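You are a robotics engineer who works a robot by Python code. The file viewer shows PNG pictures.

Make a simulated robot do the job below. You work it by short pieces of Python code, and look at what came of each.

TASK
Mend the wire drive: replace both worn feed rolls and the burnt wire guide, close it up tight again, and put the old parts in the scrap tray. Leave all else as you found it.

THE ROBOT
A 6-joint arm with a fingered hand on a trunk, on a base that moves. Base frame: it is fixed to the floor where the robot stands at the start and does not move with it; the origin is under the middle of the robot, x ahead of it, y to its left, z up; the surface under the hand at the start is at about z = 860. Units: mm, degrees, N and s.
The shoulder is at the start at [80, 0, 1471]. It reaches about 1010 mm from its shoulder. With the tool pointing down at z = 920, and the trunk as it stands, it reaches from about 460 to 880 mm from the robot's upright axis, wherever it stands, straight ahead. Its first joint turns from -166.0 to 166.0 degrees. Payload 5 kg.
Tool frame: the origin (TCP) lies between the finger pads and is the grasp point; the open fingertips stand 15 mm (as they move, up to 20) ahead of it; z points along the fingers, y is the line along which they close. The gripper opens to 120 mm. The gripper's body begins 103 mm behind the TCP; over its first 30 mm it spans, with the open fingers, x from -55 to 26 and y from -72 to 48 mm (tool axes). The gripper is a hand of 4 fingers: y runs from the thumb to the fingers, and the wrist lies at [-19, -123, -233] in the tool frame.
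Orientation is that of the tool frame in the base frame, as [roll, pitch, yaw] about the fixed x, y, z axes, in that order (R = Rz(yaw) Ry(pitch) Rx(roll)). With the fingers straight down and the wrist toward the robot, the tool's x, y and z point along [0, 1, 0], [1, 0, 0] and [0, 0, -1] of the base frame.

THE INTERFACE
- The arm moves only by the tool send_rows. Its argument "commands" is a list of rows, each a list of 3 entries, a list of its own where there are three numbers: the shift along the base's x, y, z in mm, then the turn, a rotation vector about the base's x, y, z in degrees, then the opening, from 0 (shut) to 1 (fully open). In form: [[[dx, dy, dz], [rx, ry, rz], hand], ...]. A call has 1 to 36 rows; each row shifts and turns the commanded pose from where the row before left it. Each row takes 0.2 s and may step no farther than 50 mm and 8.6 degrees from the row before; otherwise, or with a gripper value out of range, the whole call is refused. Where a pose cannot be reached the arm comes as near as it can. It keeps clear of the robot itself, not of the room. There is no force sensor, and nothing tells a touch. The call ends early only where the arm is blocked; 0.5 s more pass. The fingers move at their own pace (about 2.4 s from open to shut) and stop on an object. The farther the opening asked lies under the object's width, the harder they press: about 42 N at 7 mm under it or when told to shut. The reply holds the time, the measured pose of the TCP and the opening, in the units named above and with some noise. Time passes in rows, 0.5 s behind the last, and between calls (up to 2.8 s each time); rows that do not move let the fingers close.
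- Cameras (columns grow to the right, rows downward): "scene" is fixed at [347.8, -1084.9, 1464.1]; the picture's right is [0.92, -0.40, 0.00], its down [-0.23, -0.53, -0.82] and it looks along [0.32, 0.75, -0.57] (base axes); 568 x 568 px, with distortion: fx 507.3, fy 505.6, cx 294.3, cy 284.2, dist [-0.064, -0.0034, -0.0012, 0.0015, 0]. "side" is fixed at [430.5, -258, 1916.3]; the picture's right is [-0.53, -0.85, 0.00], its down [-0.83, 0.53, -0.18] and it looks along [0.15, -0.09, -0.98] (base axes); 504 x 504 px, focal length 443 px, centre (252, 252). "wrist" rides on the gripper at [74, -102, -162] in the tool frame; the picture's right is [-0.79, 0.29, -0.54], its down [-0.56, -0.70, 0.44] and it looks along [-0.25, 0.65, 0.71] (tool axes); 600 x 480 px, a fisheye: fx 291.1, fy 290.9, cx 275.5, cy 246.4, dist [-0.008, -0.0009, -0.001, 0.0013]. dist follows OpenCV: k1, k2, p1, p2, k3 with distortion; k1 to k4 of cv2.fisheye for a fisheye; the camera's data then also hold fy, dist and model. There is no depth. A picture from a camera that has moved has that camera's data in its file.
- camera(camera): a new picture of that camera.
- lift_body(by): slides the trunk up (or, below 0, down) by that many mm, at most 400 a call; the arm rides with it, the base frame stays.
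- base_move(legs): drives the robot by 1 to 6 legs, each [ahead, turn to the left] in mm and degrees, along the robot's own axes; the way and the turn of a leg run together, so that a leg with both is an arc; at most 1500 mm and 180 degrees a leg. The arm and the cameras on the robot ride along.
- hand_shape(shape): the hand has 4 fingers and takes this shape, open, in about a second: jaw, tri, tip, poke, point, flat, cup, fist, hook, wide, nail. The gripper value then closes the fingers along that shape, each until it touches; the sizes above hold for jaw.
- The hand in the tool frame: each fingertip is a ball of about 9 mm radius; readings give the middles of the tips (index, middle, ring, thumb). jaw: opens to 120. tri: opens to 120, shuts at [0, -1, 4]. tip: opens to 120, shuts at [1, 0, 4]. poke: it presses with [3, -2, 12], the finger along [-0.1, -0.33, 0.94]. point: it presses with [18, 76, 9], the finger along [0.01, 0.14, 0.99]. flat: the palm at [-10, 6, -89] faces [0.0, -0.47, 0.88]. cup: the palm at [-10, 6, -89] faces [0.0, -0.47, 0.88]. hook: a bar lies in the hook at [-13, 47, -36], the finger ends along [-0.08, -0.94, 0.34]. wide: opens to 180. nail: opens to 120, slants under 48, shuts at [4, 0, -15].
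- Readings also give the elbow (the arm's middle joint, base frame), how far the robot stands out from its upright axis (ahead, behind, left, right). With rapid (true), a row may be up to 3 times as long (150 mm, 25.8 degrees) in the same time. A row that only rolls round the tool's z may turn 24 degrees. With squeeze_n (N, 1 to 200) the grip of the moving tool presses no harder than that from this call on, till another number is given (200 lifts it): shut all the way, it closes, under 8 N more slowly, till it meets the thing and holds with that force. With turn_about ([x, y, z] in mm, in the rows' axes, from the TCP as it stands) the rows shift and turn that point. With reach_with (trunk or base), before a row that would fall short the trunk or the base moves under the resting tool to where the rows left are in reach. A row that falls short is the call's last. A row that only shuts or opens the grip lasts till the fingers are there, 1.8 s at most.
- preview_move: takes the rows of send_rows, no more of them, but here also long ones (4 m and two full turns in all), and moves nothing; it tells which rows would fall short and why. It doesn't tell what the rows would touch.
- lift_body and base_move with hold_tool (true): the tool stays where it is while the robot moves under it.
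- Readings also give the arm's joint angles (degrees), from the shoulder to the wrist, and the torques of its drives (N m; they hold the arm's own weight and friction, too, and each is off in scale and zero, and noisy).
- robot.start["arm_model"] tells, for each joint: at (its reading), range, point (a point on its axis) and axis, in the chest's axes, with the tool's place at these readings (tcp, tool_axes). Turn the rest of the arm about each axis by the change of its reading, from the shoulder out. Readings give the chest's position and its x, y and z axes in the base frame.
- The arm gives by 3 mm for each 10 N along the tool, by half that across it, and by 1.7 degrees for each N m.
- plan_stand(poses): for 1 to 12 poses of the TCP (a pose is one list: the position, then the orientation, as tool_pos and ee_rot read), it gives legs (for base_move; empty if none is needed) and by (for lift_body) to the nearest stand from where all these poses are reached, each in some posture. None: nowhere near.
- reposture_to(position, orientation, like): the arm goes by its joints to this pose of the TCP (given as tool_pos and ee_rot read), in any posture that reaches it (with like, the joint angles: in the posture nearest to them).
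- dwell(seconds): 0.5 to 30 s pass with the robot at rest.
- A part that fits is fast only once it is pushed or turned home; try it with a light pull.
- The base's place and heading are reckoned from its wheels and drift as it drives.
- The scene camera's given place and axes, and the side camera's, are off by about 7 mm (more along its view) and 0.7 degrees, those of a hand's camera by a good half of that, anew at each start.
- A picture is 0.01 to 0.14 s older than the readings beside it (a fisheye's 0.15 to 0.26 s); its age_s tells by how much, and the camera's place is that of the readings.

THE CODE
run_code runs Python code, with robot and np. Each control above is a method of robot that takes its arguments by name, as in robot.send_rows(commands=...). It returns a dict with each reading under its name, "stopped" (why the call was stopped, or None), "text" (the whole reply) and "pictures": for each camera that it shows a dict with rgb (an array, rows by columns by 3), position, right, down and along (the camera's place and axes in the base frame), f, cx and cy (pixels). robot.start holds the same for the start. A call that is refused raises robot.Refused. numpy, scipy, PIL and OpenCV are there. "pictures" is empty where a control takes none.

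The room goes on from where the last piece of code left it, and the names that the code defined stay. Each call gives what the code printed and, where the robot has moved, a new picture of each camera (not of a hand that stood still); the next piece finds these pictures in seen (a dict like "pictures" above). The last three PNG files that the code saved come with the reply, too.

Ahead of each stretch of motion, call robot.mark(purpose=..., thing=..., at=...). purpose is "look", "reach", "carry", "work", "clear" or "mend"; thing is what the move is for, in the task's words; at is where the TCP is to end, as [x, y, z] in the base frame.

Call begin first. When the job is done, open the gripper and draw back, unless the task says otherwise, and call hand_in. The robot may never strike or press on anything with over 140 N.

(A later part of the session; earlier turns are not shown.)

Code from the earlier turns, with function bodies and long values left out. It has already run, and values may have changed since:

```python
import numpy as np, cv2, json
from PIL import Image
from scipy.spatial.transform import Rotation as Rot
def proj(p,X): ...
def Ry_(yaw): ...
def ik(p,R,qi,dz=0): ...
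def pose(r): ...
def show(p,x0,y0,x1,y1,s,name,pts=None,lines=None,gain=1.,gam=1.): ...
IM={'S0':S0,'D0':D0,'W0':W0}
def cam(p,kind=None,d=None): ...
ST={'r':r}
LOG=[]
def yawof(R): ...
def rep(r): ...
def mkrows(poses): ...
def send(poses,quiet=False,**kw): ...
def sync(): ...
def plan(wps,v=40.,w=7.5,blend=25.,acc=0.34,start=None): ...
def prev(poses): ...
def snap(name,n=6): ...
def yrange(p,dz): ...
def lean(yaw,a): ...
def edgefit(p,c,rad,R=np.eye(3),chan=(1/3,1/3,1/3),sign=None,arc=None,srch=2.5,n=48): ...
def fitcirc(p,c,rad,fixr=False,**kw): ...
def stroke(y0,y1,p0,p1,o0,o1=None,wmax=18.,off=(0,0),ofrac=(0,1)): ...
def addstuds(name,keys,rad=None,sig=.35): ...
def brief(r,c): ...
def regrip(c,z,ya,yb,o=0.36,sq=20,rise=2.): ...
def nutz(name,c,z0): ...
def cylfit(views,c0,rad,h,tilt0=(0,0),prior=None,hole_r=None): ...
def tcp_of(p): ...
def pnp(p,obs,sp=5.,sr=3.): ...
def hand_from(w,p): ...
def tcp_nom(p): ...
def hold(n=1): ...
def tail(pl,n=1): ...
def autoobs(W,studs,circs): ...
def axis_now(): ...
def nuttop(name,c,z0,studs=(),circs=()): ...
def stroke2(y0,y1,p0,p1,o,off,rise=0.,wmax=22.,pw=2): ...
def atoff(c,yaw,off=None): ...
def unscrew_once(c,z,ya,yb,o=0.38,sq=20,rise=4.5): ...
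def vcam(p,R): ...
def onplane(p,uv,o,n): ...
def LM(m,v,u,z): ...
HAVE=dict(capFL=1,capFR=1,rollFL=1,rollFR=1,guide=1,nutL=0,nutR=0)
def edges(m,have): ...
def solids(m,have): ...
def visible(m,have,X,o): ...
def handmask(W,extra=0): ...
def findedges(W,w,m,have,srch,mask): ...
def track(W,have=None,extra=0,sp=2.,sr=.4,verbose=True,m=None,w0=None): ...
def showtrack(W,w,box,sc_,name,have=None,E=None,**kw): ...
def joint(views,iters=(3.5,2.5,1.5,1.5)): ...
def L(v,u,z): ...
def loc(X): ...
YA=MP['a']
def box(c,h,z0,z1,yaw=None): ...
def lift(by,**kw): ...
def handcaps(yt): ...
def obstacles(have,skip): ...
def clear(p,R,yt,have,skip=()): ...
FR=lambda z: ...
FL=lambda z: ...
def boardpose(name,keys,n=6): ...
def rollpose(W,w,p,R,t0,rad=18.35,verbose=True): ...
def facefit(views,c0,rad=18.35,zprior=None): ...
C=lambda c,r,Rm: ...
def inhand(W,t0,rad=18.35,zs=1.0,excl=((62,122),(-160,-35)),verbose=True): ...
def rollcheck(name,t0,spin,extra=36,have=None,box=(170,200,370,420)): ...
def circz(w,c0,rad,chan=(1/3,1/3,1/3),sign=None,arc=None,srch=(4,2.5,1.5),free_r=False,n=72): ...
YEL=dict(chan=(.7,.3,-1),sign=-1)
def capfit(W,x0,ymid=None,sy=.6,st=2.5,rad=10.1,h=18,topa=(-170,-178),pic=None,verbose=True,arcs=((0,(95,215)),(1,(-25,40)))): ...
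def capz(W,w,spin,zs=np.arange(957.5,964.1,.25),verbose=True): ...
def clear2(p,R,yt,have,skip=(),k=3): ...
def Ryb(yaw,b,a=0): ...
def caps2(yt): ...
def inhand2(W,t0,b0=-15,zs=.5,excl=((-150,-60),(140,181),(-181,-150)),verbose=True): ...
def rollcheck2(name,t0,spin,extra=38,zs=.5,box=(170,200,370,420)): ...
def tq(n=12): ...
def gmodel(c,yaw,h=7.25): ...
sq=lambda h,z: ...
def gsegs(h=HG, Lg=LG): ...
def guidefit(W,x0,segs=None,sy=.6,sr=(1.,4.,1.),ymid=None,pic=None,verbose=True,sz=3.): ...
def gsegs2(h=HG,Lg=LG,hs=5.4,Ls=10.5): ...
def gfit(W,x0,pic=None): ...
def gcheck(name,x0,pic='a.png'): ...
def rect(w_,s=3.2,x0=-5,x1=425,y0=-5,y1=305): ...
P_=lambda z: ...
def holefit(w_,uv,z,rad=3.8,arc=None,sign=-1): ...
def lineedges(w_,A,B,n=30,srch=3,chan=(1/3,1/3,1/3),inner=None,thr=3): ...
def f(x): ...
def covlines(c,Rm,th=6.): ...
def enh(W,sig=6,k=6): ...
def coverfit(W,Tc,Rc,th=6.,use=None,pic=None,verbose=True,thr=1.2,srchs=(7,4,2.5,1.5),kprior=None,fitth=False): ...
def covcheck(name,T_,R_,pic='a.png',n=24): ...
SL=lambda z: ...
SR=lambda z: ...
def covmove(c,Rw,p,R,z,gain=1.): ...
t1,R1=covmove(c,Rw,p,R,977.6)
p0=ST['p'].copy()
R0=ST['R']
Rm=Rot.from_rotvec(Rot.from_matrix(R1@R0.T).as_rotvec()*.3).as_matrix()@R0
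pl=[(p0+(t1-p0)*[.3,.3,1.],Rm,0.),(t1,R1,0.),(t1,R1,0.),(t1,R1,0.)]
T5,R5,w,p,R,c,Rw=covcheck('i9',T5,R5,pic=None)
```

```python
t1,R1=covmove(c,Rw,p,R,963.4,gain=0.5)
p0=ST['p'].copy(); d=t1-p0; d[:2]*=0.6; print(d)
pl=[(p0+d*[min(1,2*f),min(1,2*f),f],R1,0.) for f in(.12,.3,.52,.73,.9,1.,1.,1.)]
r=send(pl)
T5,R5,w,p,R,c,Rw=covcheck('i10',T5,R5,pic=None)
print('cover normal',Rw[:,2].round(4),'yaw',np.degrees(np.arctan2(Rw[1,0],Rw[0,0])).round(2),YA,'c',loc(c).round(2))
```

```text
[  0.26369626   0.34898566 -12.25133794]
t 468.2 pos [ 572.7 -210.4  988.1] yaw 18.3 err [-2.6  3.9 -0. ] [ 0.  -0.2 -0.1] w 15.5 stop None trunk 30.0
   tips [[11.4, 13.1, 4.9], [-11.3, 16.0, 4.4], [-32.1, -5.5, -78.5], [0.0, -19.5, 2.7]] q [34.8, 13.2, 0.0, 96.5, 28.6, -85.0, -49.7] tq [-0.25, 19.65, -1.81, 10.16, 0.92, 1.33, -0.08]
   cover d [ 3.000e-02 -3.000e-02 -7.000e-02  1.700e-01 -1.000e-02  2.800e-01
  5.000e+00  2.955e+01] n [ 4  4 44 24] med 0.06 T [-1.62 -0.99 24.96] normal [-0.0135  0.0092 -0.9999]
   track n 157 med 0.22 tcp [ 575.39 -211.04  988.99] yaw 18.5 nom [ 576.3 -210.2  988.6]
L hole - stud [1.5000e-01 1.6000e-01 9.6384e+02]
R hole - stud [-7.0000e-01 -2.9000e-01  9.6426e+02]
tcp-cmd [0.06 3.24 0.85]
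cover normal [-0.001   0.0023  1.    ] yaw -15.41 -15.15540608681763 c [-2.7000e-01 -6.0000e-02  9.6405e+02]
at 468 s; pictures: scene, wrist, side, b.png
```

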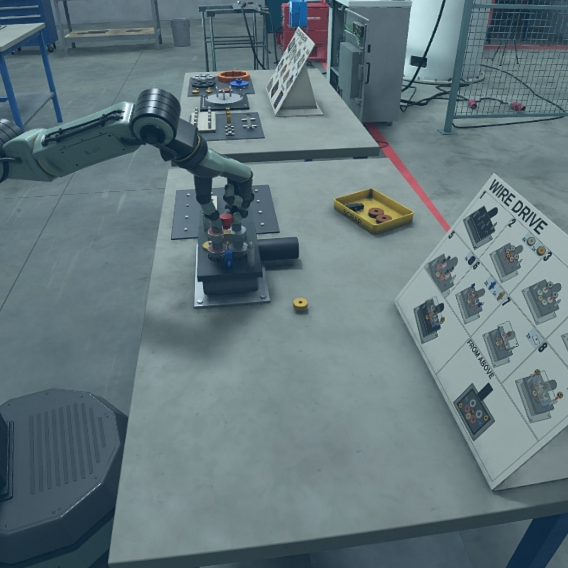

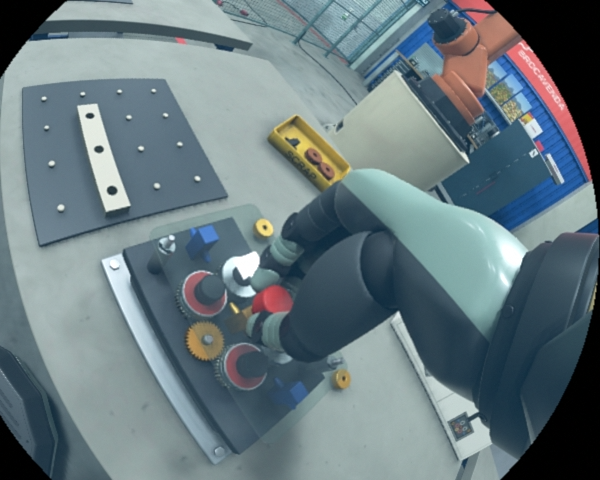

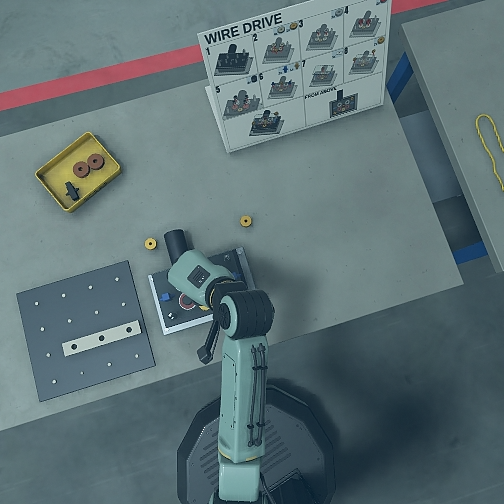

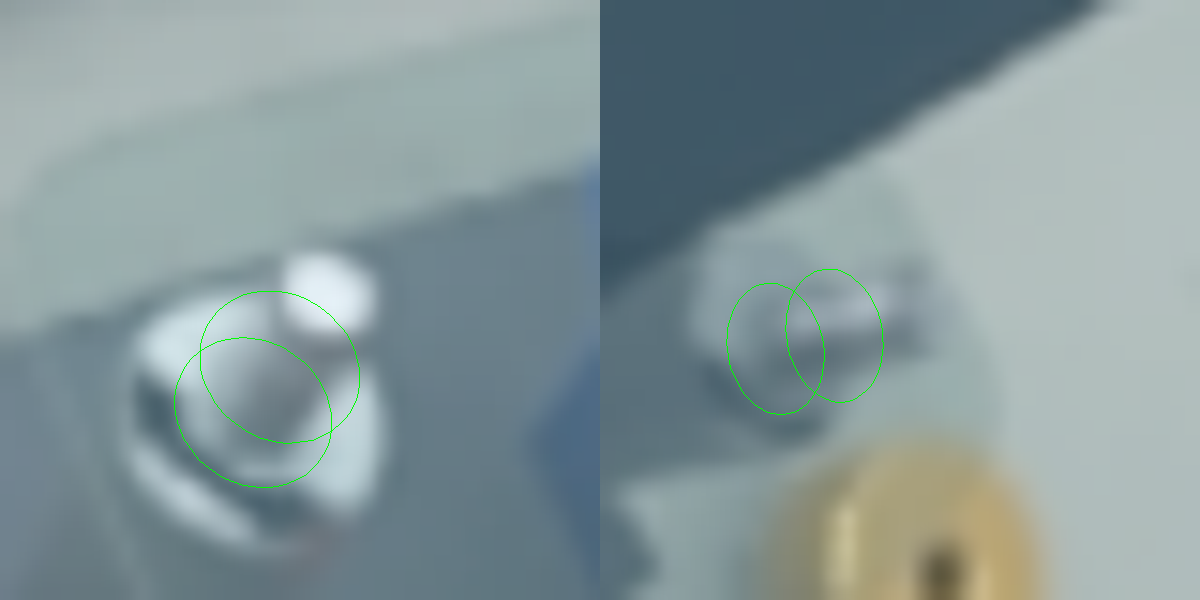

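```python
for i,r_ in enumerate(LOG[:70]):
    print(i,r_['clock'],r_['tool_pos'],round(r_['ee_rot'][2]-90,1),r_['grip_width'],r_['shape'],r_['fingertips'][0],r_['fingertips'][1],r_['fingertips'][3],r_['joint torques'][-1])
print(list(IM.keys()))
for nm,c0 in(('L',[737.5,-163.8,873.7]),('R',[662.8,-385.6,873.7])):
    print(nm,circz(w,c0,13.5,**YEL))
```

```text
-95.0 12.8 tri [10.7, 9.1, 5.1] [-10.8, 10.7, 5.2] [0.3, -25.6, 4.7] -0.3
6 23.2 [553.8, -124.5, 986.0] 78.1 12.2 tri [10.8, 11.2, 5.1] [-12.4, 10.5, 5.3] [0.0, -22.5, 3.7] -0.38
7 24.0 [552.0, -126.1, 987.0] 78.2 12.2 tri [11.0, 10.6, 5.0] [-12.4, 10.5, 5.3] [-0.1, -24.2, 3.0] -0.24
8 33.0 [553.8, -124.3, 985.0] 80.0 11.4 tri [11.9, 10.9, 5.3] [-11.2, 9.3, 5.5] [1.6, -25.6, 2.9] -0.2
9 42.1 [553.2, -123.3, 985.8] 79.8 10.9 tri [12.2, 9.7, 5.2] [-12.3, 9.0, 5.3] [0.2, -25.4, 2.8] -0.32
10 50.6 [552.2, -124.5, 986.5] 79.9 13.4 tri [12.2, 9.7, 5.2] [-12.1, 12.4, 4.7] [1.6, -24.4, 2.3] -0.27
11 59.6 [554.9, -123.2, 986.4] 80.1 11.6 tri [12.8, 11.4, 5.6] [-10.8, 8.8, 3.6] [0.4, -26.3, 3.3] -0.15
12 68.6 [554.6, -123.3, 987.8] 80.2 10.4 tri [13.7, 7.2, 4.9] [-11.9, 8.7, 5.1] [0.4, -26.3, 3.3] -0.17
13 77.7 [553.5, -123.3, 989.8] 80.1 10.9 tri [10.8, 8.5, 6.3] [-11.9, 8.7, 5.1] [0.4, -26.3, 3.3] -0.3
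14 87.0 [554.4, -124.8, 992.3] 80.3 10.2 tri [12.4, 8.9, 4.6] [-11.0, 10.3, 5.4] [-1.4, -26.5, 3.3] -0.12
15 90.7 [729.4, -161.6, 902.6] -19.7 10.1 tri [11.8, 8.0, 5.1] [-11.9, 7.3, 4.8] [-0.5, -28.7, 3.9] -0.08
16 93.4 [729.0, -160.8, 875.8] -19.6 44.6 tri [11.2, 31.6, 5.3] [-12.4, 28.7, 5.2] [-0.4, -32.8, 2.3] -0.18
17 98.5 [591.5, -303.5, 983.5] -157.8 45.1 tri [10.5, 31.3, 5.6] [-11.1, 34.0, 5.2] [-0.3, -32.1, 3.0] -0.26
18 104.3 [592.4, -284.3, 987.4] 81.8 1.5 tri [12.8, 7.9, 6.0] [-11.6, 7.2, 0.4] [14.4, -0.2, -0.8] -0.93
19 109.0 [597.5, -301.5, 985.0] -99.9 41.6 tri [11.0, 30.2, 4.7] [-11.3, 30.2, 4.7] [-0.3, -31.5, 4.1] -0.16
20 112.2 [596.5, -295.5, 984.9] -45.0 20.5 tri [11.8, 15.1, 3.0] [-13.8, 13.1, 1.1] [1.6, -19.3, 2.7] 0.04
21 114.5 [595.4, -295.4, 986.2] 81.7 22.7 tri [10.4, 16.1, 3.1] [-12.0, 15.4, 1.8] [1.5, -20.9, 3.0] 0.18
22 124.5 [596.7, -291.1, 987.4] 82.0 13.4 tri [11.7, 10.3, 5.0] [-11.3, 11.8, 5.1] [0.2, -23.9, 3.5] -0.1
23 135.3 [597.8, -291.1, 988.9] 82.1 12.6 tri [10.9, 11.1, 4.6] [-11.0, 8.7, 4.2] [0.9, -25.6, 3.6] -0.06
24 145.6 [596.5, -290.4, 990.3] 82.2 12.3 tri [11.3, 10.2, 5.1] [-11.3, 9.9, 5.0] [-0.2, -25.0, 3.0] -0.33
25 156.1 [596.7, -291.0, 987.8] 82.3 15.9 tri [11.3, 11.3, 3.8] [-11.6, 11.1, 3.6] [-0.2, -23.8, 2.4] -0.11
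26 167.8 [598.9, -289.6, 993.6] 82.1 13.0 tri [11.9, 9.8, 4.8] [-10.8, 11.6, 5.1] [-1.9, -25.9, 3.1] -0.13
27 174.2 [659.5, -383.2, 875.0] -30.1 46.5 tri [10.9, 35.6, 5.0] [-12.0, 34.1, 3.3] [0.2, -33.3, 3.9] -0.12
28 178.1 [580.5, -215.8, 989.0] -24.9 48.4 tri [10.9, 33.5, 5.4] [-12.1, 33.3, 3.6] [0.4, -33.6, 3.5] -0.11
29 180.8 [580.5, -215.8, 988.9] -24.9 14.4 tri [11.5, 11.0, 4.4] [-11.6, 7.7, 4.2] [-0.3, -26.7, 2.5] -0.14
30 182.6 [581.6, -215.0, 1015.9] -24.9 13.2 tri [11.5, 11.0, 4.4] [-11.6, 7.7, 4.2] [-0.3, -26.7, 2.5] 0.01
31 187.2 [522.6, -434.6, 885.9] -24.9 52.4 tri [11.0, 33.6, 4.0] [-10.7, 34.2, 4.5] [0.3, -36.4, 2.1] -0.04
32 190.1 [573.8, -212.3, 1015.4] -15.2 102.9 tri [11.1, 61.5, 4.6] [-11.3, 60.3, 4.7] [-0.6, -61.6, 2.6] -0.15
33 197.7 [575.6, -214.6, 953.3] -15.2 26.6 tip [1.3, 22.9, 4.9] [-11.6, -4.1, -54.5] [0.2, -26.0, 3.7] -0.08
34 199.4 [575.1, -214.5, 953.1] -15.3 10.0 tip [1.9, 12.7, 4.4] [-10.7, -3.9, -63.5] [-0.1, -13.5, 3.0] -0.02
35 201.2 [575.5, -213.6, 962.2] -15.2 9.9 tip [1.9, 12.7, 4.4] [-10.7, -3.2, -69.1] [-0.1, -13.5, 3.0] -0.06
36 205.0 [965.1, -66.4, 1097.9] -3.7 10.0 tip [1.5, 13.2, 3.5] [-10.7, -3.2, -69.1] [-0.1, -12.9, 2.5] -0.01
37 209.4 [966.2, -67.3, 907.1] -3.8 39.3 tip [0.1, 26.7, 3.8] [-11.3, -4.6, -56.3] [0.4, -28.8, 3.8] -0.02
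38 215.9 [547.2, -237.9, 957.3] 47.9 31.2 tip [0.1, 24.7, 5.2] [-12.2, -3.9, -54.9] [-0.9, -25.9, 4.2] -0.03
39 217.4 [547.4, -238.2, 957.1] 47.7 23.3 tip [3.1, 16.2, 3.1] [-10.9, -3.9, -62.6] [0.4, -19.4, 2.2] -0.15
40 219.5 [546.3, -240.2, 963.8] 47.9 16.6 tip [1.5, 14.9, 4.2] [-10.9, -2.4, -66.8] [2.2, -16.8, 3.0] -0.06
41 223.0 [693.4, -319.8, 874.9] -0.2 16.8 tip [3.5, 16.5, 4.6] [-10.9, -3.3, -69.4] [1.6, -15.2, 3.1] -0.15
42 225.1 [693.2, -319.1, 873.5] -0.2 34.0 tip [2.0, 19.5, 2.1] [-10.6, -5.8, -59.5] [0.9, -14.7, 1.0] -0.13
43 228.9 [547.3, -240.9, 941.9] 45.0 44.2 tip [-0.5, 32.2, 4.2] [-11.1, -3.7, -56.1] [0.2, -33.2, 3.4] -0.11
44 230.6 [547.1, -241.2, 941.6] 45.0 33.3 tip [1.2, 24.8, 4.9] [-10.9, -4.6, -66.7] [-0.5, -26.0, 2.9] -0.07
45 233.0 [547.1, -239.5, 970.5] 45.0 33.3 tip [1.2, 24.8, 4.9] [-11.2, -3.9, -69.3] [-0.5, -26.0, 2.9] -0.03
46 236.5 [980.8, -149.4, 1182.3] -8.1 32.2 tip [1.2, 24.8, 4.9] [-11.2, -3.9, -69.3] [-0.5, -26.0, 2.9] -0.07
47 241.6 [988.6, -150.5, 888.7] -8.0 47.1 tip [0.0, 33.4, 4.1] [-10.8, -3.3, -63.4] [-0.1, -30.6, 2.8] -0.14
48 250.0 [709.4, 98.6, 879.5] -7.7 53.9 tip [0.2, 36.5, 5.2] [-11.6, -4.0, -56.4] [-0.5, -37.3, 3.9] -0.19
49 251.1 [708.3, 102.2, 880.9] -7.7 45.7 tip [0.6, 34.1, 5.1] [-11.9, -4.2, -55.2] [1.0, -34.2, 4.1] -0.14
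50 252.4 [709.1, 101.3, 880.2] -7.7 36.3 tip [0.9, 25.2, 3.1] [-12.0, -4.6, -68.2] [-0.3, -26.0, 2.4] -0.19
51 254.1 [709.0, 101.2, 896.8] -7.7 35.3 tip [0.9, 25.2, 3.1] [-12.1, -3.2, -69.0] [-0.3, -26.0, 2.4] -0.09
52 258.2 [547.3, -240.3, 971.0] 44.8 0.1 tip [3.8, 4.6, 4.6] [-11.1, -3.0, -68.0] [-0.5, -6.9, 2.8] -0.13
53 261.7 [652.9, -23.8, 960.5] -44.8 78.0 tip [-0.2, 49.7, 5.3] [-10.2, -3.5, -55.2] [0.4, -48.4, 3.6] -0.13
54 265.2 [653.4, -26.0, 905.8] -55.6 49.7 nail [1.8, 32.7, -12.6] [-10.2, -3.5, -55.2] [1.5, -35.3, -14.7] -0.12
55 267.7 [650.8, -26.3, 861.5] -60.1 49.1 nail [2.2, 33.7, -13.6] [-10.2, -3.5, -55.2] [3.1, -34.1, -16.7] -0.31
56 269.7 [649.3, -27.6, 862.1] -73.8 49.3 nail [1.8, 32.9, -13.4] [-10.2, -3.5, -55.2] [1.6, -34.7, -15.2] -0.28
57 271.4 [647.3, -28.0, 860.7] -73.9 35.9 nail [4.8, 27.1, -16.3] [-11.1, -3.9, -64.3] [2.6, -28.2, -17.5] -0.16
58 273.3 [646.5, -25.6, 891.0] -74.0 33.9 nail [3.2, 25.3, -14.9] [-11.5, -2.3, -69.8] [2.6, -28.2, -17.5] -0.19
59 280.4 [610.9, 73.6, 870.4] -45.0 33.8 nail [3.2, 25.3, -14.9] [-11.5, -2.3, -69.8] [2.9, -28.3, -15.8] -0.16
60 283.3 [615.6, 73.3, 891.7] -14.9 54.1 nail [1.1, 36.8, -9.6] [-10.7, -4.3, -56.1] [1.4, -37.0, -11.3] -0.18
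61 286.6 [613.7, 74.4, 887.4] -15.1 50.3 tip [0.4, 34.1, 4.6] [-10.7, -4.3, -56.1] [0.1, -35.9, 2.8] -0.17
62 288.5 [613.5, 74.3, 886.9] -15.1 33.3 tip [1.4, 24.8, 3.7] [-10.6, -3.5, -65.1] [0.3, -28.1, 2.8] -0.18
63 292.4 [549.3, -238.2, 975.2] 45.8 32.9 tip [1.4, 24.8, 3.7] [-11.1, -3.6, -70.1] [0.3, -28.1, 2.8] -0.09
64 293.8 [547.3, -239.7, 960.9] 45.8 32.9 tip [1.4, 24.8, 3.7] [-11.1, -3.6, -70.1] [0.3, -28.1, 2.8] -0.13
65 295.3 [547.0, -239.3, 954.9] 45.8 33.0 tip [1.4, 24.8, 3.7] [-11.1, -3.6, -70.1] [1.0, -27.1, 3.2] -0.13
66 297.0 [547.2, -238.7, 941.2] 45.8 33.0 tip [1.4, 24.8, 3.7] [-11.1, -3.6, -70.1] [-0.1, -26.8, 2.8] -0.03
67 298.1 [546.6, -238.7, 940.1] 45.9 33.0 tip [1.4, 24.8, 3.7] [-11.1, -3.6, -70.1] [-0.1, -26.8, 2.8] -0.13
68 300.0 [546.8, -238.7, 939.7] 45.9 44.7 tip [-0.4, 31.6, 4.2] [-11.1, -4.5, -57.0] [-0.2, -32.8, 5.3] -0.12
69 303.5 [693.6, -313.6, 897.5] 5.4 33.7 tip [-0.3, 25.6, 4.8] [-12.2, -4.7, -55.4] [-0.9, -26.7, 4.0] -0.02
['S0', 'D0', 'W0', 'W1', 'D1', 'W2', 'W3', 'W4', 'W5', 'W6', 'Wx', 'W7', 'W8', 'W9', 'W10', 'W11', 'W12', 'W13', 'W14', 'W15', 'W16', 'D2', 'S2', 'W17', 'W18', 'W19', 'W20', 'W21', 'W22', 'W23', 'W24', 'W25', 'W26', 'W27', 'W28', 'W29', 'W30', 'W31', 'W32', 'W33', 'W34', 'W35', 'W36', 'W37', 'W38', 'a2d', 'a2e', 'a2f', 'a2g', 'a2h', 'a2i', 'a3', 'a4', 'a5', 'a6', 'a7', 'a8', 'a9', 'a10', 'b1', 'b2', 'b3', 'b4', 'b5', 'b6', 'b7', 'b8', 'b9', 'b10', 'b11', 'c1', 'c2', 'c3', 'c4', 'd1', 'd2', 'd3', 'd4', 'd5', 'e1', 'e2', 'e3', 'e4', 'e5', 'e6', 'e7', 'e8', 'e9', 'e10', 'f1', 'f2', 'f3', 'f4', 'f5', 'f6', 'f7', 'f8', 'f9', 'g1', 'g2', 'g3', 'g4', 'g5', 'g6', 'g7', 'g8', 'g9', 'h1', 'h2', 'h3', 'i1', 'i2', 'i3', 'i4', 'i5', 'i6', 'i7', 'i8', 'i9', 'i10']
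L (array([ 738.06834531, -162.49462717,  873.7       ]), np.float64(13.67262562700204), np.float64(0.23644771996683378), 72)
R (array([ 662.93503153, -385.38178417,  873.7       ]), np.float64(13.83564556644151), np.float64(0.22278485452887153), 71)
at 468 s; pictures: none, as the robot has not moved
```

```python
NUTL=np.array([738.0,-162.8,873.7]); NUTR=np.array([662.9,-385.4,873.7])
p0=ST['p'].copy(); R0=ST['R']
plA=[(p0+[0,0,-1.2],R0,0.),(p0+[0,0,-2.2],R0,0.),(p0+[0,0,-2.2],R0,0.)]
robot.mark(purpose='carry',thing='cover',at=[575.6,-211,987])
r=send(plA)
robot.mark(purpose='clear',thing='cover',at=[575.6,-211,1025])
pl=[(ST['p'],R0,.42)]
g=NUTL+[0,0,0]; g=np.r_[g[:2]-[0.5,3.0],922.]
pl2=plan([(p0+[0,0,42],None,.42,22),(np.r_[g[:2]+[-12,-3],1032],-15.,.42),(g,-15.,.42,32)],v=42,blend=32,start=(ST['p'],R0,.42))
print(len(pl2)); rr=prev(pl+pl2)
```

```text
t 468.9 pos [ 572.8 -210.   988. ] yaw 18.3 err [-2.5  4.3  2.1] [ 0.  -0.3 -0.1] w 15.5 stop None trunk 30.0
   tips [[11.4, 13.1, 4.9], [-11.3, 16.0, 4.4], [-32.1, -5.5, -78.5], [0.0, -19.5, 2.7]] q [34.7, 13.1, 0.0, 96.5, 28.6, -84.9, -49.7] tq [0.21, 18.46, -1.16, 9.13, 1.01, 0.76, -0.13]
12
every row is in reach
fingertips at the last pose, as now bent (base frame): [[752.0, -154.0, 919.0], [749.0, -176.0, 919.0], [723.0, -192.0, 1001.0], [717.0, -156.0, 920.0]]
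at 469 s; pictures: scene, wrist, side
```

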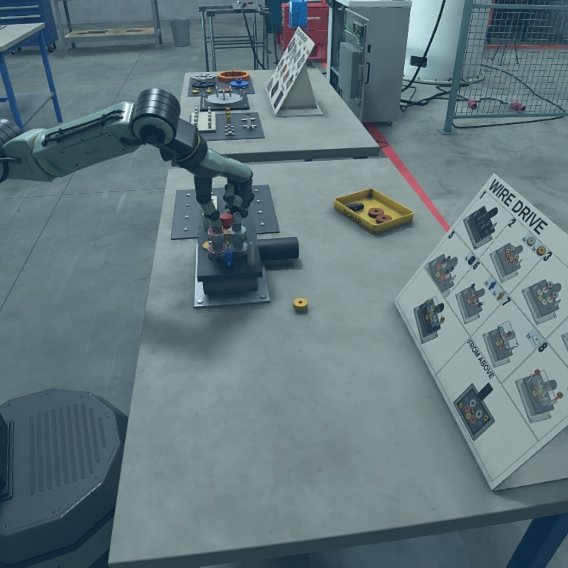

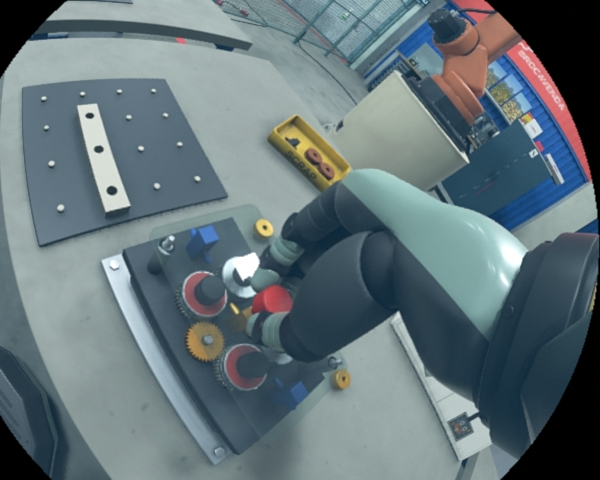

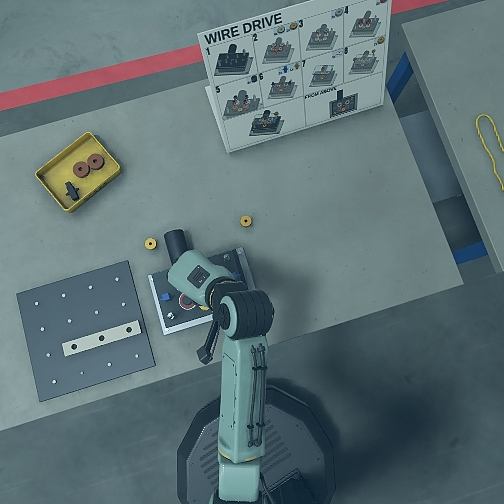

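```python
robot.mark(purpose='reach',thing='left cover nut',at=[738,-163,876])
r=send(tail(pl+pl2,2))
W=snap('j1',12); w,p,R,E=track(W,HAVE,20)
print(circz(w,NUTL,13.5,**YEL), circz(cam(W),NUTL,13.5,**YEL), p-ST['p'])
show(w,100,150,400,480,3,'a.png',lines=[C(NUTL,13.5)],gam=.8)
```

```text
t 473.3 pos [ 737.2 -162.5  922.6] yaw -14.8 err [-0.3  3.3  0.6] [-0.1 -0.2  0.2] w 50.5 stop None trunk 30.0
   tips [[11.9, 33.6, 3.5], [-11.5, 33.7, 4.4], [-32.7, -9.0, -65.8], [0.3, -34.7, 3.3]] q [15.7, 26.0, 0.0, 65.9, 0.5, -54.6, -1.1] tq [0.22, 25.61, -1.42, 11.63, 0.26, 1.54, -0.09]
   track n 42 med 0.09 tcp [ 739.37 -163.23  921.86] yaw -14.6 nom [ 739.2 -163.6  922.1]
(array([ 738.19996603, -162.4189649 ,  873.7       ]), np.float64(13.9749334715689), np.float64(0.2597484442517457), 72) (array([ 737.88276632, -162.89296465,  873.7       ]), np.float64(13.955237328636366), np.float64(0.2483117922571232), 72) [ 1.86688669  2.57442139 -0.13864752]
Traceback (most recent call last):
  File "code182", line 5, in <module>
    show(w,100,150,400,480,3,'a.png',lines=[C(NUTL,13.5)],gam=.8)
                                            ~^^^^^^^^^^^
TypeError: <lambda>() missing 1 required positional argument: 'Rm'
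at 473 s; pictures: scene, wrist, side
```

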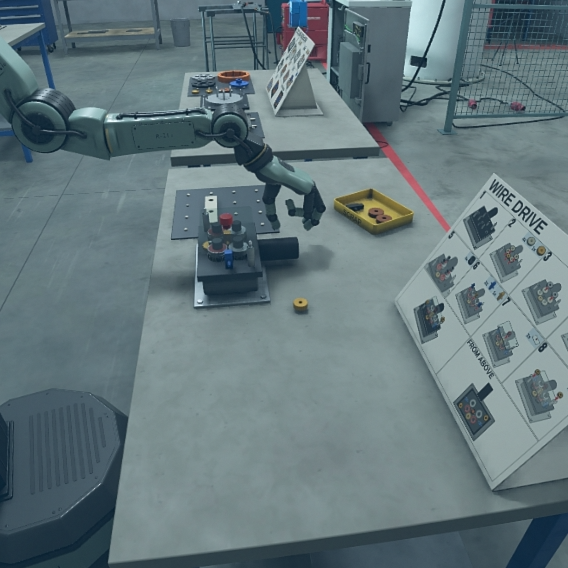

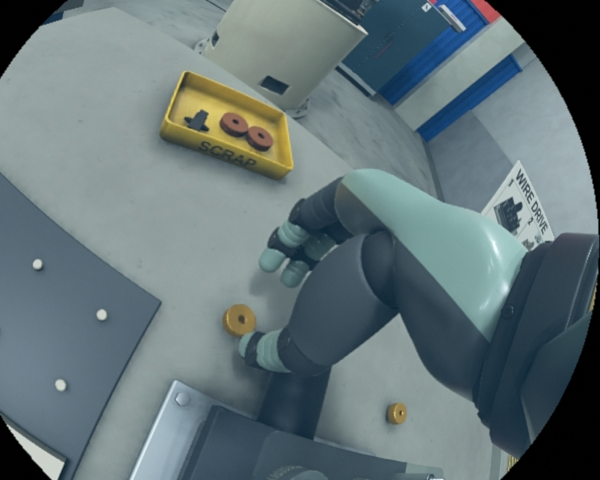

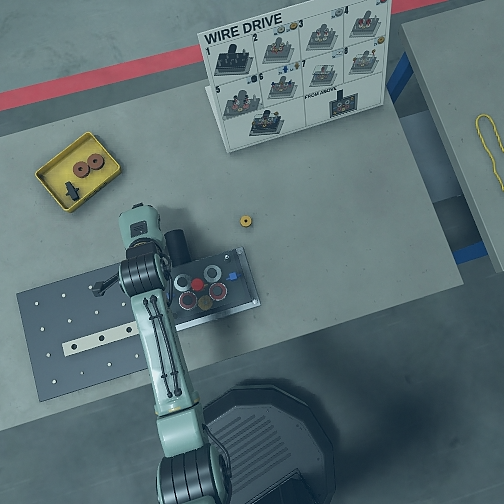

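```python
I3=np.eye(3)
cn,rn,_,_=circz(w,NUTL,13.5,**YEL)
u=proj(w,cn)[0].round().astype(int)
show(w,u[0]-30,u[1]-30,u[0]+30,u[1]+30,14,'a.png',lines=[C(cn,13.5,I3),C(cn-[0,0,14],13.5,I3),C(cn,3,I3)],gam=.8)
print(cn,rn, (cn-p)@R, W['tips'])
```

```text
[ 738.19996603 -162.4189649   873.7       ] 13.9749334715689 [ 0.46448679 -1.71688055 48.14940057] [[ 11.9  33.6   3.5]
 [-11.5  33.7   4.4]
 [-32.7  -9.  -65.8]
 [  0.3 -34.7   3.3]]
at 473 s; pictures: a.png
```

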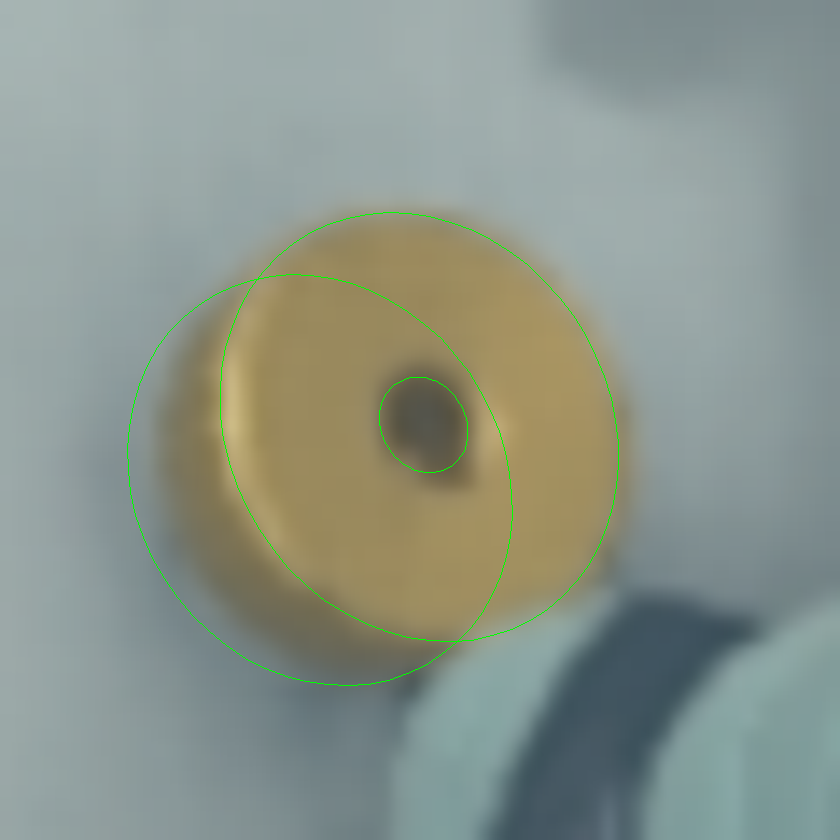

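```python
tg=cn-R@np.array([0,-3.5,0]); tg[2]=874.9
d=tg-p; print(d)
g=ST['p']+d
pl=plan([(g+[0,0,20],None,.40,18),(g,None,.38,10)],v=18,blend=8)
pl=pl+[(g,ST['R'],.38),(g,ST['R'],0.),(g,ST['R'],0.)]
r=send(pl,squeeze_n=22)
W=snap('j2',12); w=cam(W); p,R=hand_from(w,W); print(p,p-ST['p'])
cn,rn,e_,n_=circz(w,cn,13.5,**YEL); print(cn,rn,e_,n_,(cn-p)@R)
u=proj(w,cn)[0].round().astype(int)
show(w,u[0]-40,u[1]-40,u[0]+40,u[1]+40,11,'a.png',lines=[C(cn,13.5,I3),C(cn-[0,0,10],13.5,I3),C(cn,3,I3)],gam=.8)
```

```text
[  2.22001402  -0.0753688  -46.96135248]
t 476.8 pos [ 738.5 -162.   875.8] yaw -14.8 err [-1.2  3.9  0.8] [-0.1 -0.2  0.2] w 17.9 stop None trunk 30.0
   tips [[10.1, 15.4, 4.9], [-11.4, 18.0, 3.7], [-32.7, -9.0, -65.8], [0.2, -23.0, 4.2]] q [15.6, 27.4, 0.0, 55.8, 0.5, -46.0, -1.1] tq [-0.37, 25.25, -2.08, 10.89, 0.18, 1.38, -0.03]
[ 739.6654508  -163.5845758   874.84419791] [-0.05456322  2.290793   -0.19444961]
[ 736.44401245 -161.968355    873.7       ] 14.123596733526176 0.16702065567961277 52 [ 0.7440401  -3.53316235  1.12347305]
at 477 s; pictures: scene, wrist, side, a.png
```

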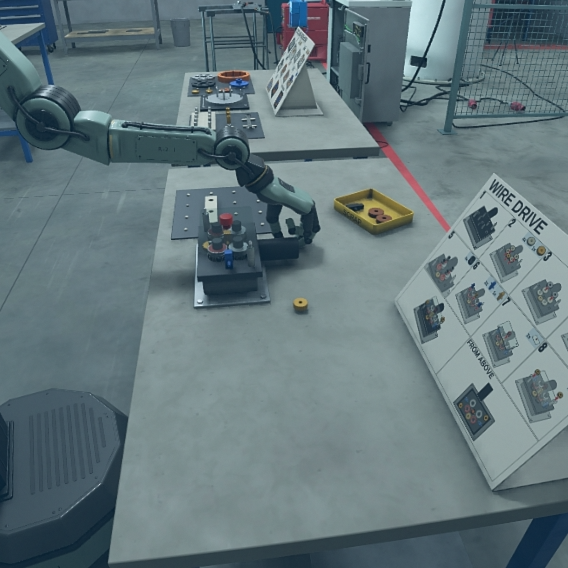

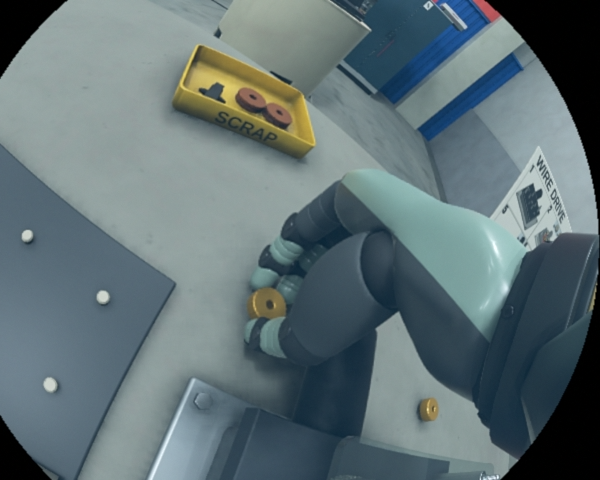

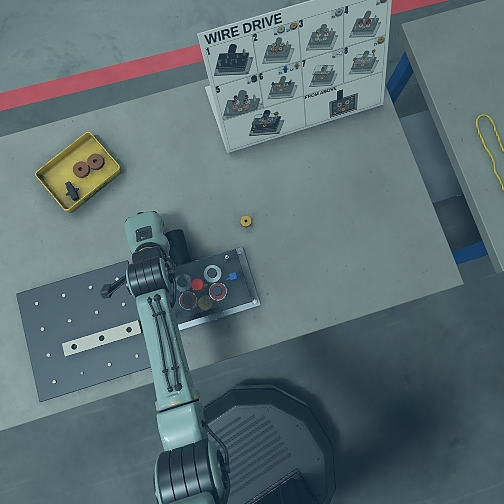

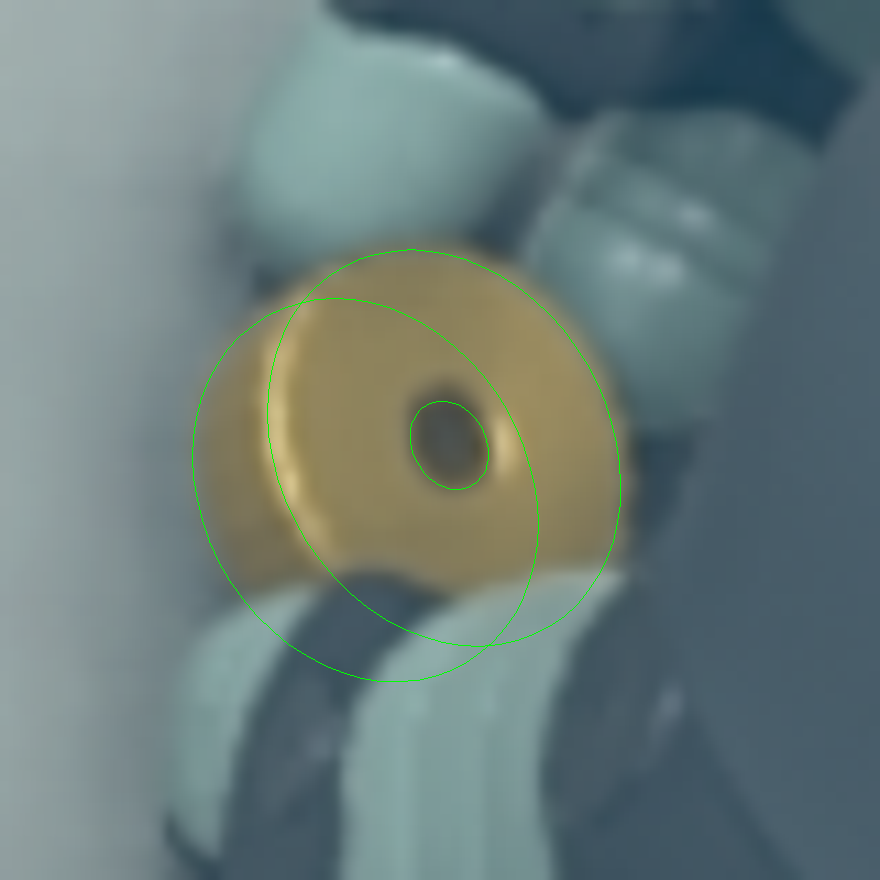

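```python
TN=(cn-p)@R
print(SL(977),SR(977))
Rg=Ry_(79.)
g=SL(1004.)-Rg@TN-[0.5,3.3,1.]
p0=ST['p'].copy()
pl=plan([(p0+[0,0,25],None,0.,16),(np.r_[p0[:2]+[-12,6],1030],5.,0.),(g+[8,0,28],79.,0.),(g,79.,0.,14)],v=42,w=8.,blend=40)
print(len(pl)); rr=prev(pl)
for x in pl: print(x[0].round(0),round(yawof(x[1])),end='; ')
```

```text
[ 553.60490136 -129.64835837  977.        ] [ 597.59359291 -296.74834061  977.        ]
19
every row is in reach
fingertips at the last pose, as now bent (base frame): [[545.0, -108.0, 1000.0], [567.0, -110.0, 1001.0], [584.0, -140.0, 1071.0], [549.0, -148.0, 1001.0]]
[ 740. -166.  881.] -15; [ 740. -166.  896.] -15; [ 738. -165.  915.] -13; [ 735. -164.  946.] -8; [ 732. -162.  986.] -2; [ 719. -158. 1020.] 5; [ 708. -156. 1027.] 13; [ 693. -154. 1030.] 20; [ 676. -150. 1031.] 28; [ 659. -147. 1031.] 36; [ 643. -144. 1031.] 43; [ 626. -141. 1031.] 51; [ 609. -138. 1032.] 58; [ 592. -135. 1032.] 66; [ 576. -132. 1032.] 73; [ 567. -131. 1030.] 78; [ 560. -130. 1023.] 79; [ 556. -130. 1010.] 79; [ 555. -130. 1004.] 79;
at 477 s; pictures: scene, wrist, side
```

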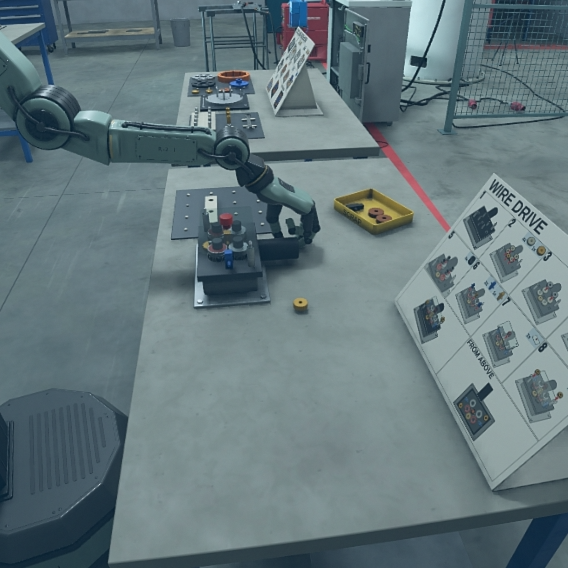

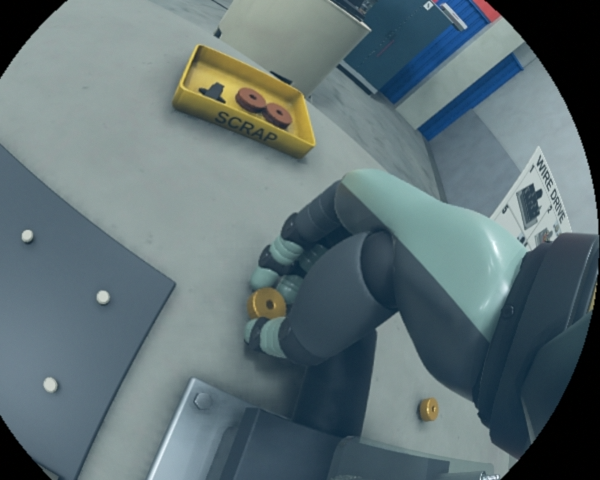

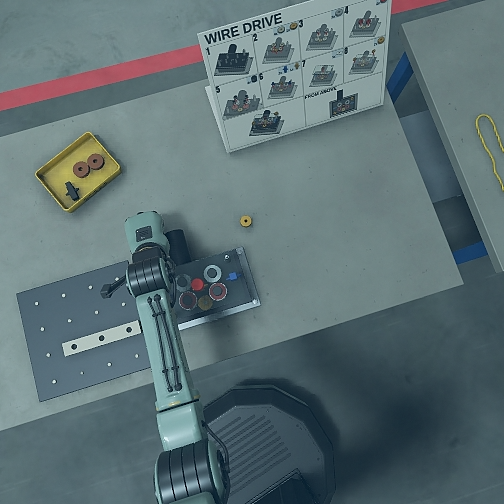

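```python
robot.mark(purpose='carry',thing='left cover nut',at=[554,-127,991])
r=send(tail(pl,2))
W=snap('j3',16); w,p,R,E=track(W,HAVE,20)
cn=p+R@TN
cn,rn,e_,n_=circz(w,cn,13.5,**YEL); print(cn,rn,e_,n_,(cn-p)@R,p-ST['p'])
u=proj(w,cn)[0].round().astype(int)
show(w,u[0]-45,u[1]-35,u[0]+35,u[1]+45,11,'a.png',lines=[C(cn,13.5,I3),C(cn-[0,0,10],13.5,I3),C(cn,3,I3),C(SL(977),3,I3),C(SL(963.7),7,I3)],gam=.8)
```

```text
t 480.5 pos [ 567.3 -125.9 1028.2] yaw 77.7 err [12.8  3.7 24.1] [-0.2 -0.5 -1.3] w 16.7 stop None trunk 30.0
   tips [[11.4, 15.1, 4.6], [-10.8, 15.7, 3.4], [-33.1, -5.3, -77.8], [0.8, -20.0, 3.4]] q [27.6, 25.1, 0.0, 85.6, 40.0, -115.1, -89.5] tq [-0.51, 24.43, -1.33, 8.84, 1.33, 0.04, -0.05]
   track n 179 med 0.26 tcp [ 567.57 -126.77 1029.9 ] yaw 77.65 nom [ 567.  -126.1 1029.2]
[ 568.09222195 -127.78159221 1028.77321543] 13.498982826724049 0.31251284592304174 27 [-0.71434623 -0.88061947  1.13515449] [13.06525186  2.85488597 25.78001023]
at 481 s; pictures: scene, wrist, side, a.png
```

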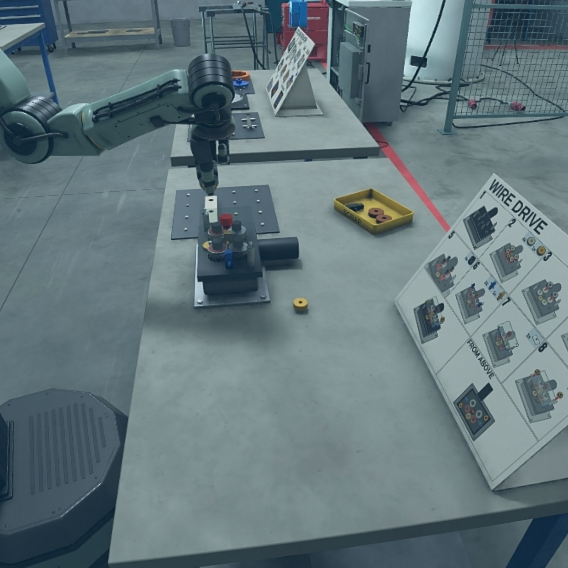

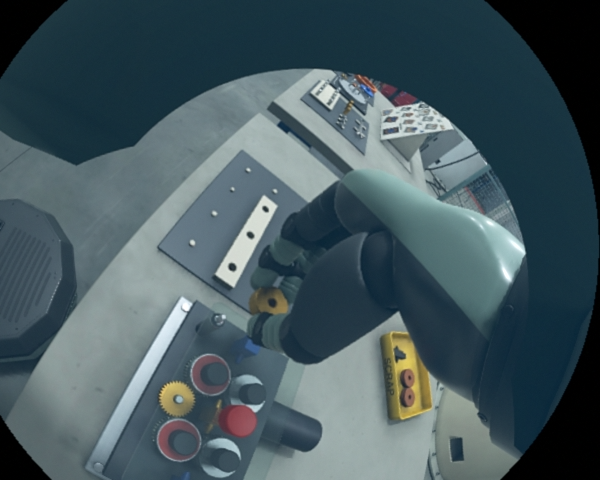

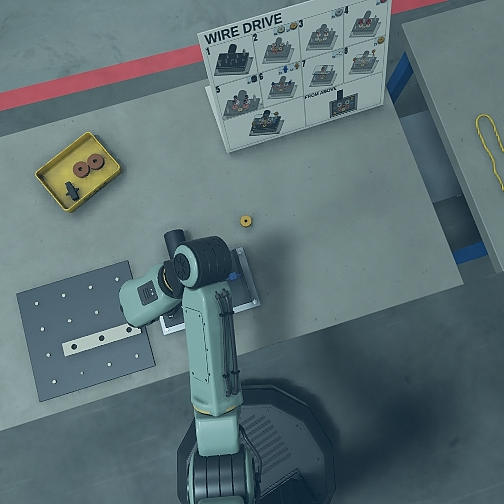

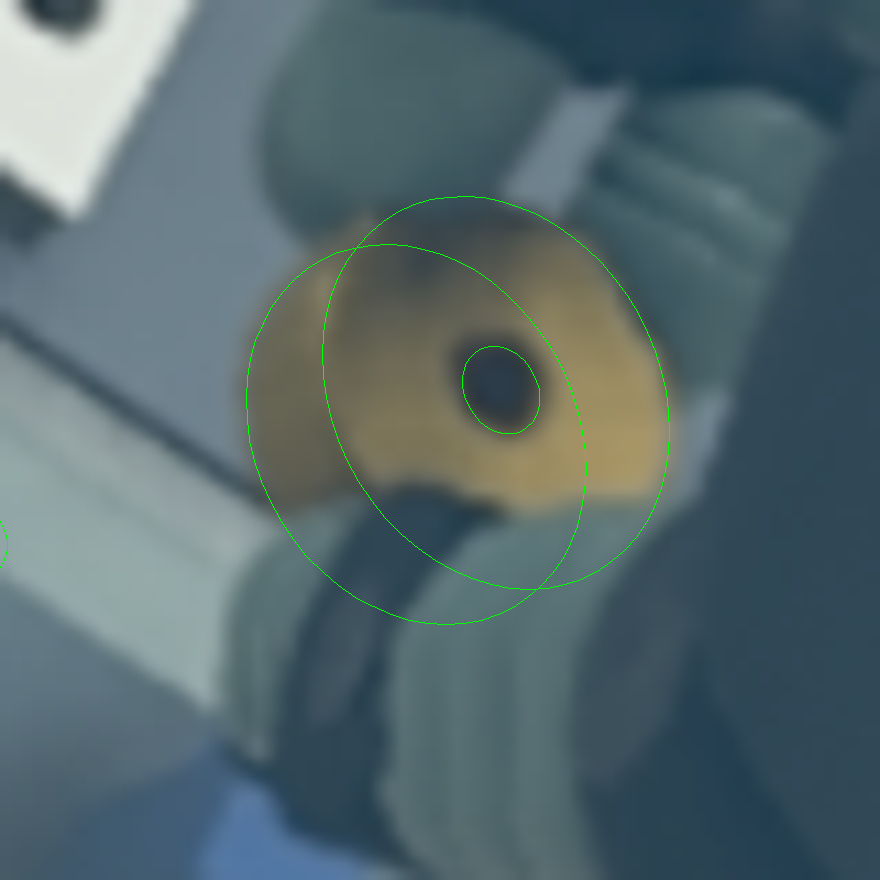

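```python
print(r['text'])
for x in pl[-6:]: print(x[0].round(2),round(yawof(x[1]),2))
```

```text
clock: 480.5
tool_pos: [567.3, -125.9, 1028.2]
ee_rot: [-179.9, 0.5, 167.7]
grip_width: 16.7
shape: tri
fingertips: [[11.4, 15.1, 4.6], [-10.8, 15.7, 3.4], [-33.1, -5.3, -77.8], [0.8, -20.0, 3.4]]
joint angles: [27.6, 25.1, 0.0, 85.6, 40.0, -115.1, -89.5]
joint torques: [-0.51, 24.43, -1.33, 8.84, 1.33, 0.04, -0.05]
elbow: [262.3, -97.8, 1180.6]
out of reach, approached as far as the arm can: row 17 (row 17: joint 5 at its end (1 is at the shoulder); short by 9.0 mm and 1.0 degrees)
joints allow a turn about the tool's z of: [170.0, 0.0]
trunk travel left (down, up): [-810.0, 30.0]
robot x, y, heading: [0.4, -0.0, -0.4]
stands out: [630.0, 296.0, 338.0, 338.0]
chest position: [1.3, 0.1, 1531.7]
chest axes: [[1.0, 0.0, -0.0002], [0.0, 1.0, 0.0001], [0.0002, -0.0001, 1.0]]
[ 591.8  -134.99 1031.75] 65.88
[ 576.03 -132.1  1031.95] 72.95
[ 566.78 -130.5  1030.15] 77.72
[ 560.17 -129.67 1022.95] 79.0
[ 556.27 -129.62 1010.29] 79.0
[ 554.51 -129.62 1004.12] 79.0
at 481 s; pictures: none, as the robot has not moved
```

```python
rr=robot.preview_move(commands=[[[0,0,0],[0,0,0],0.]]); print(rr['text'])
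tp,tR=pose(r); print(tp+np.array(r['fingertips'])@tR.T)
print(np.degrees(Rot.from_matrix(R@Ry_(77.65).T).as_rotvec()), np.degrees(Rot.from_matrix(tR@Ry_(77.65).T).as_rotvec()))
q=np.array(r['joint angles'],float)
for z in(1004,992,986):
    out=[]
    for yaw in (74,76,78,80,82):
        qq,e=ik(np.array([555,-127.,z]),Ry_(yaw),q.copy(),60); out.append(round(qq[5],1))
    print(z,out)
print(ik(tp,tR,q.copy(),60))
```

```text
every row is in reach
fingertips at the last pose, as now bent (base frame): [[558.0, -109.0, 1024.0], [580.0, -113.0, 1025.0], [597.0, -139.0, 1108.0], [561.0, -146.0, 1026.0]]
[[ 559.41659345 -108.73462505 1023.4743462 ]
 [ 581.22422098 -112.8732179  1024.86698061]
 [ 597.87542643 -137.85205279 1106.29501734]
 [ 562.28521941 -145.28251757 1024.82805865]]
[-0.06711047 -0.41275684 -0.00490285] [-0.20442295 -0.46713062  0.04956334]
1004 [np.float64(-111.9), np.float64(-112.7), np.float64(-113.5), np.float64(-114.3), np.float64(-115.0)]
992 [np.float64(-110.4), np.float64(-111.2), np.float64(-112.1), np.float64(-112.9), np.float64(-113.7)]
986 [np.float64(-109.7), np.float64(-110.5), np.float64(-111.3), np.float64(-112.2), np.float64(-113.0)]
(array([  27.57590918,   25.08343   ,    0.        ,   85.35227993,
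         39.83322324, -114.9204958 ,  -89.52326497]), np.float64(3.427323012290614e-13))
at 481 s; pictures: scene, wrist, side
```

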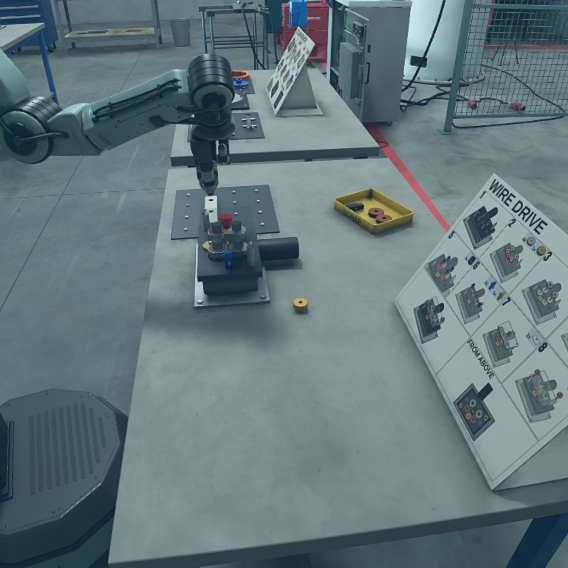

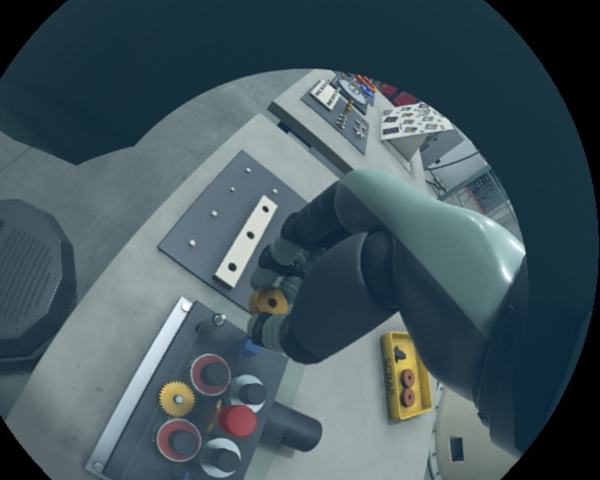

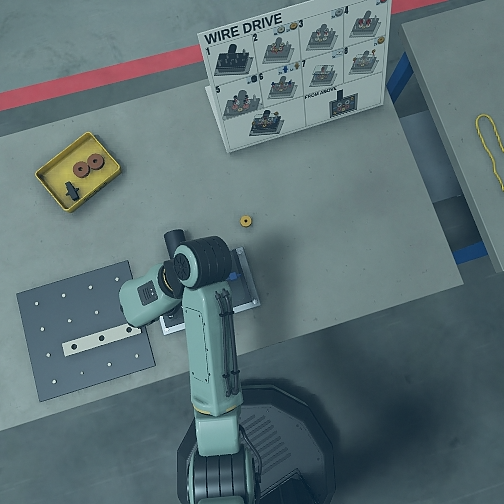

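```python
ST['p']=p-[0.5,3.3,1.]; ST['R']=R.copy()
def holec(W,c0,w=None):
    w=w or cam(W); u=proj(w,c0)[0]; g=W['rgb'].astype(float)@np.array([1,.3,-1.3])
    for it in range(6):
        x0,y0=int(round(u[0])),int(round(u[1])); ys,xs=np.mgrid[y0-9:y0+10,x0-9:x0+10]; G=g[y0-9:y0+10,x0-9:x0+10]
        d=np.hypot(xs-u[0],ys-u[1]); ring=(d>6)&(d<8.5)
        A=np.c_[np.ones(ring.sum()),xs[ring]-u[0],ys[ring]-u[1]]; k=np.linalg.lstsq(A,G[ring],rcond=None)[0]
        bg=k[0]+k[1]*(xs-u[0])+k[2]*(ys-u[1]); mn=G[d<2.5].mean(); f=np.clip((bg-G)/np.maximum(bg-mn,3),0,1)*(d<6.5); f=np.clip((f-.25)/.5,0,1)
        u=np.array([(f*xs).sum(),(f*ys).sum()])/f.sum()
    return u,f.sum()
o=Image.new('RGB',(1600,800))
for i,nm in enumerate(('j2','j3')):
    W_=IM[nm]; w_=cam(W_); p_,R_=hand_from(w_,W_); c0=p_+R_@(TN if i==0 else np.array([-.7,-.9,1.1]))
    u,a=holec(W_,c0); X=onplane(w_,u,p_+R_@[0,0,1.12],R_[:,2]); print(nm,u.round(2),a.round(1),((X-p_)@R_).round(2))
    o.paste(show(w_,235,272,299,336,12.5,None,lines=[C(X,13.5,R_),C(X+R_@[0,0,10],13.5,R_),C(X,3.3,R_)],gam=.7),(800*i,0))
o.save('a.png')
```

```text
j2 [269.12 304.2 ] 49.8 [ 1.2  -3.09  1.12]
j3 [271.78 302.23] 56.0 [-0.24 -0.49  1.12]
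at 481 s; pictures: a.png
```

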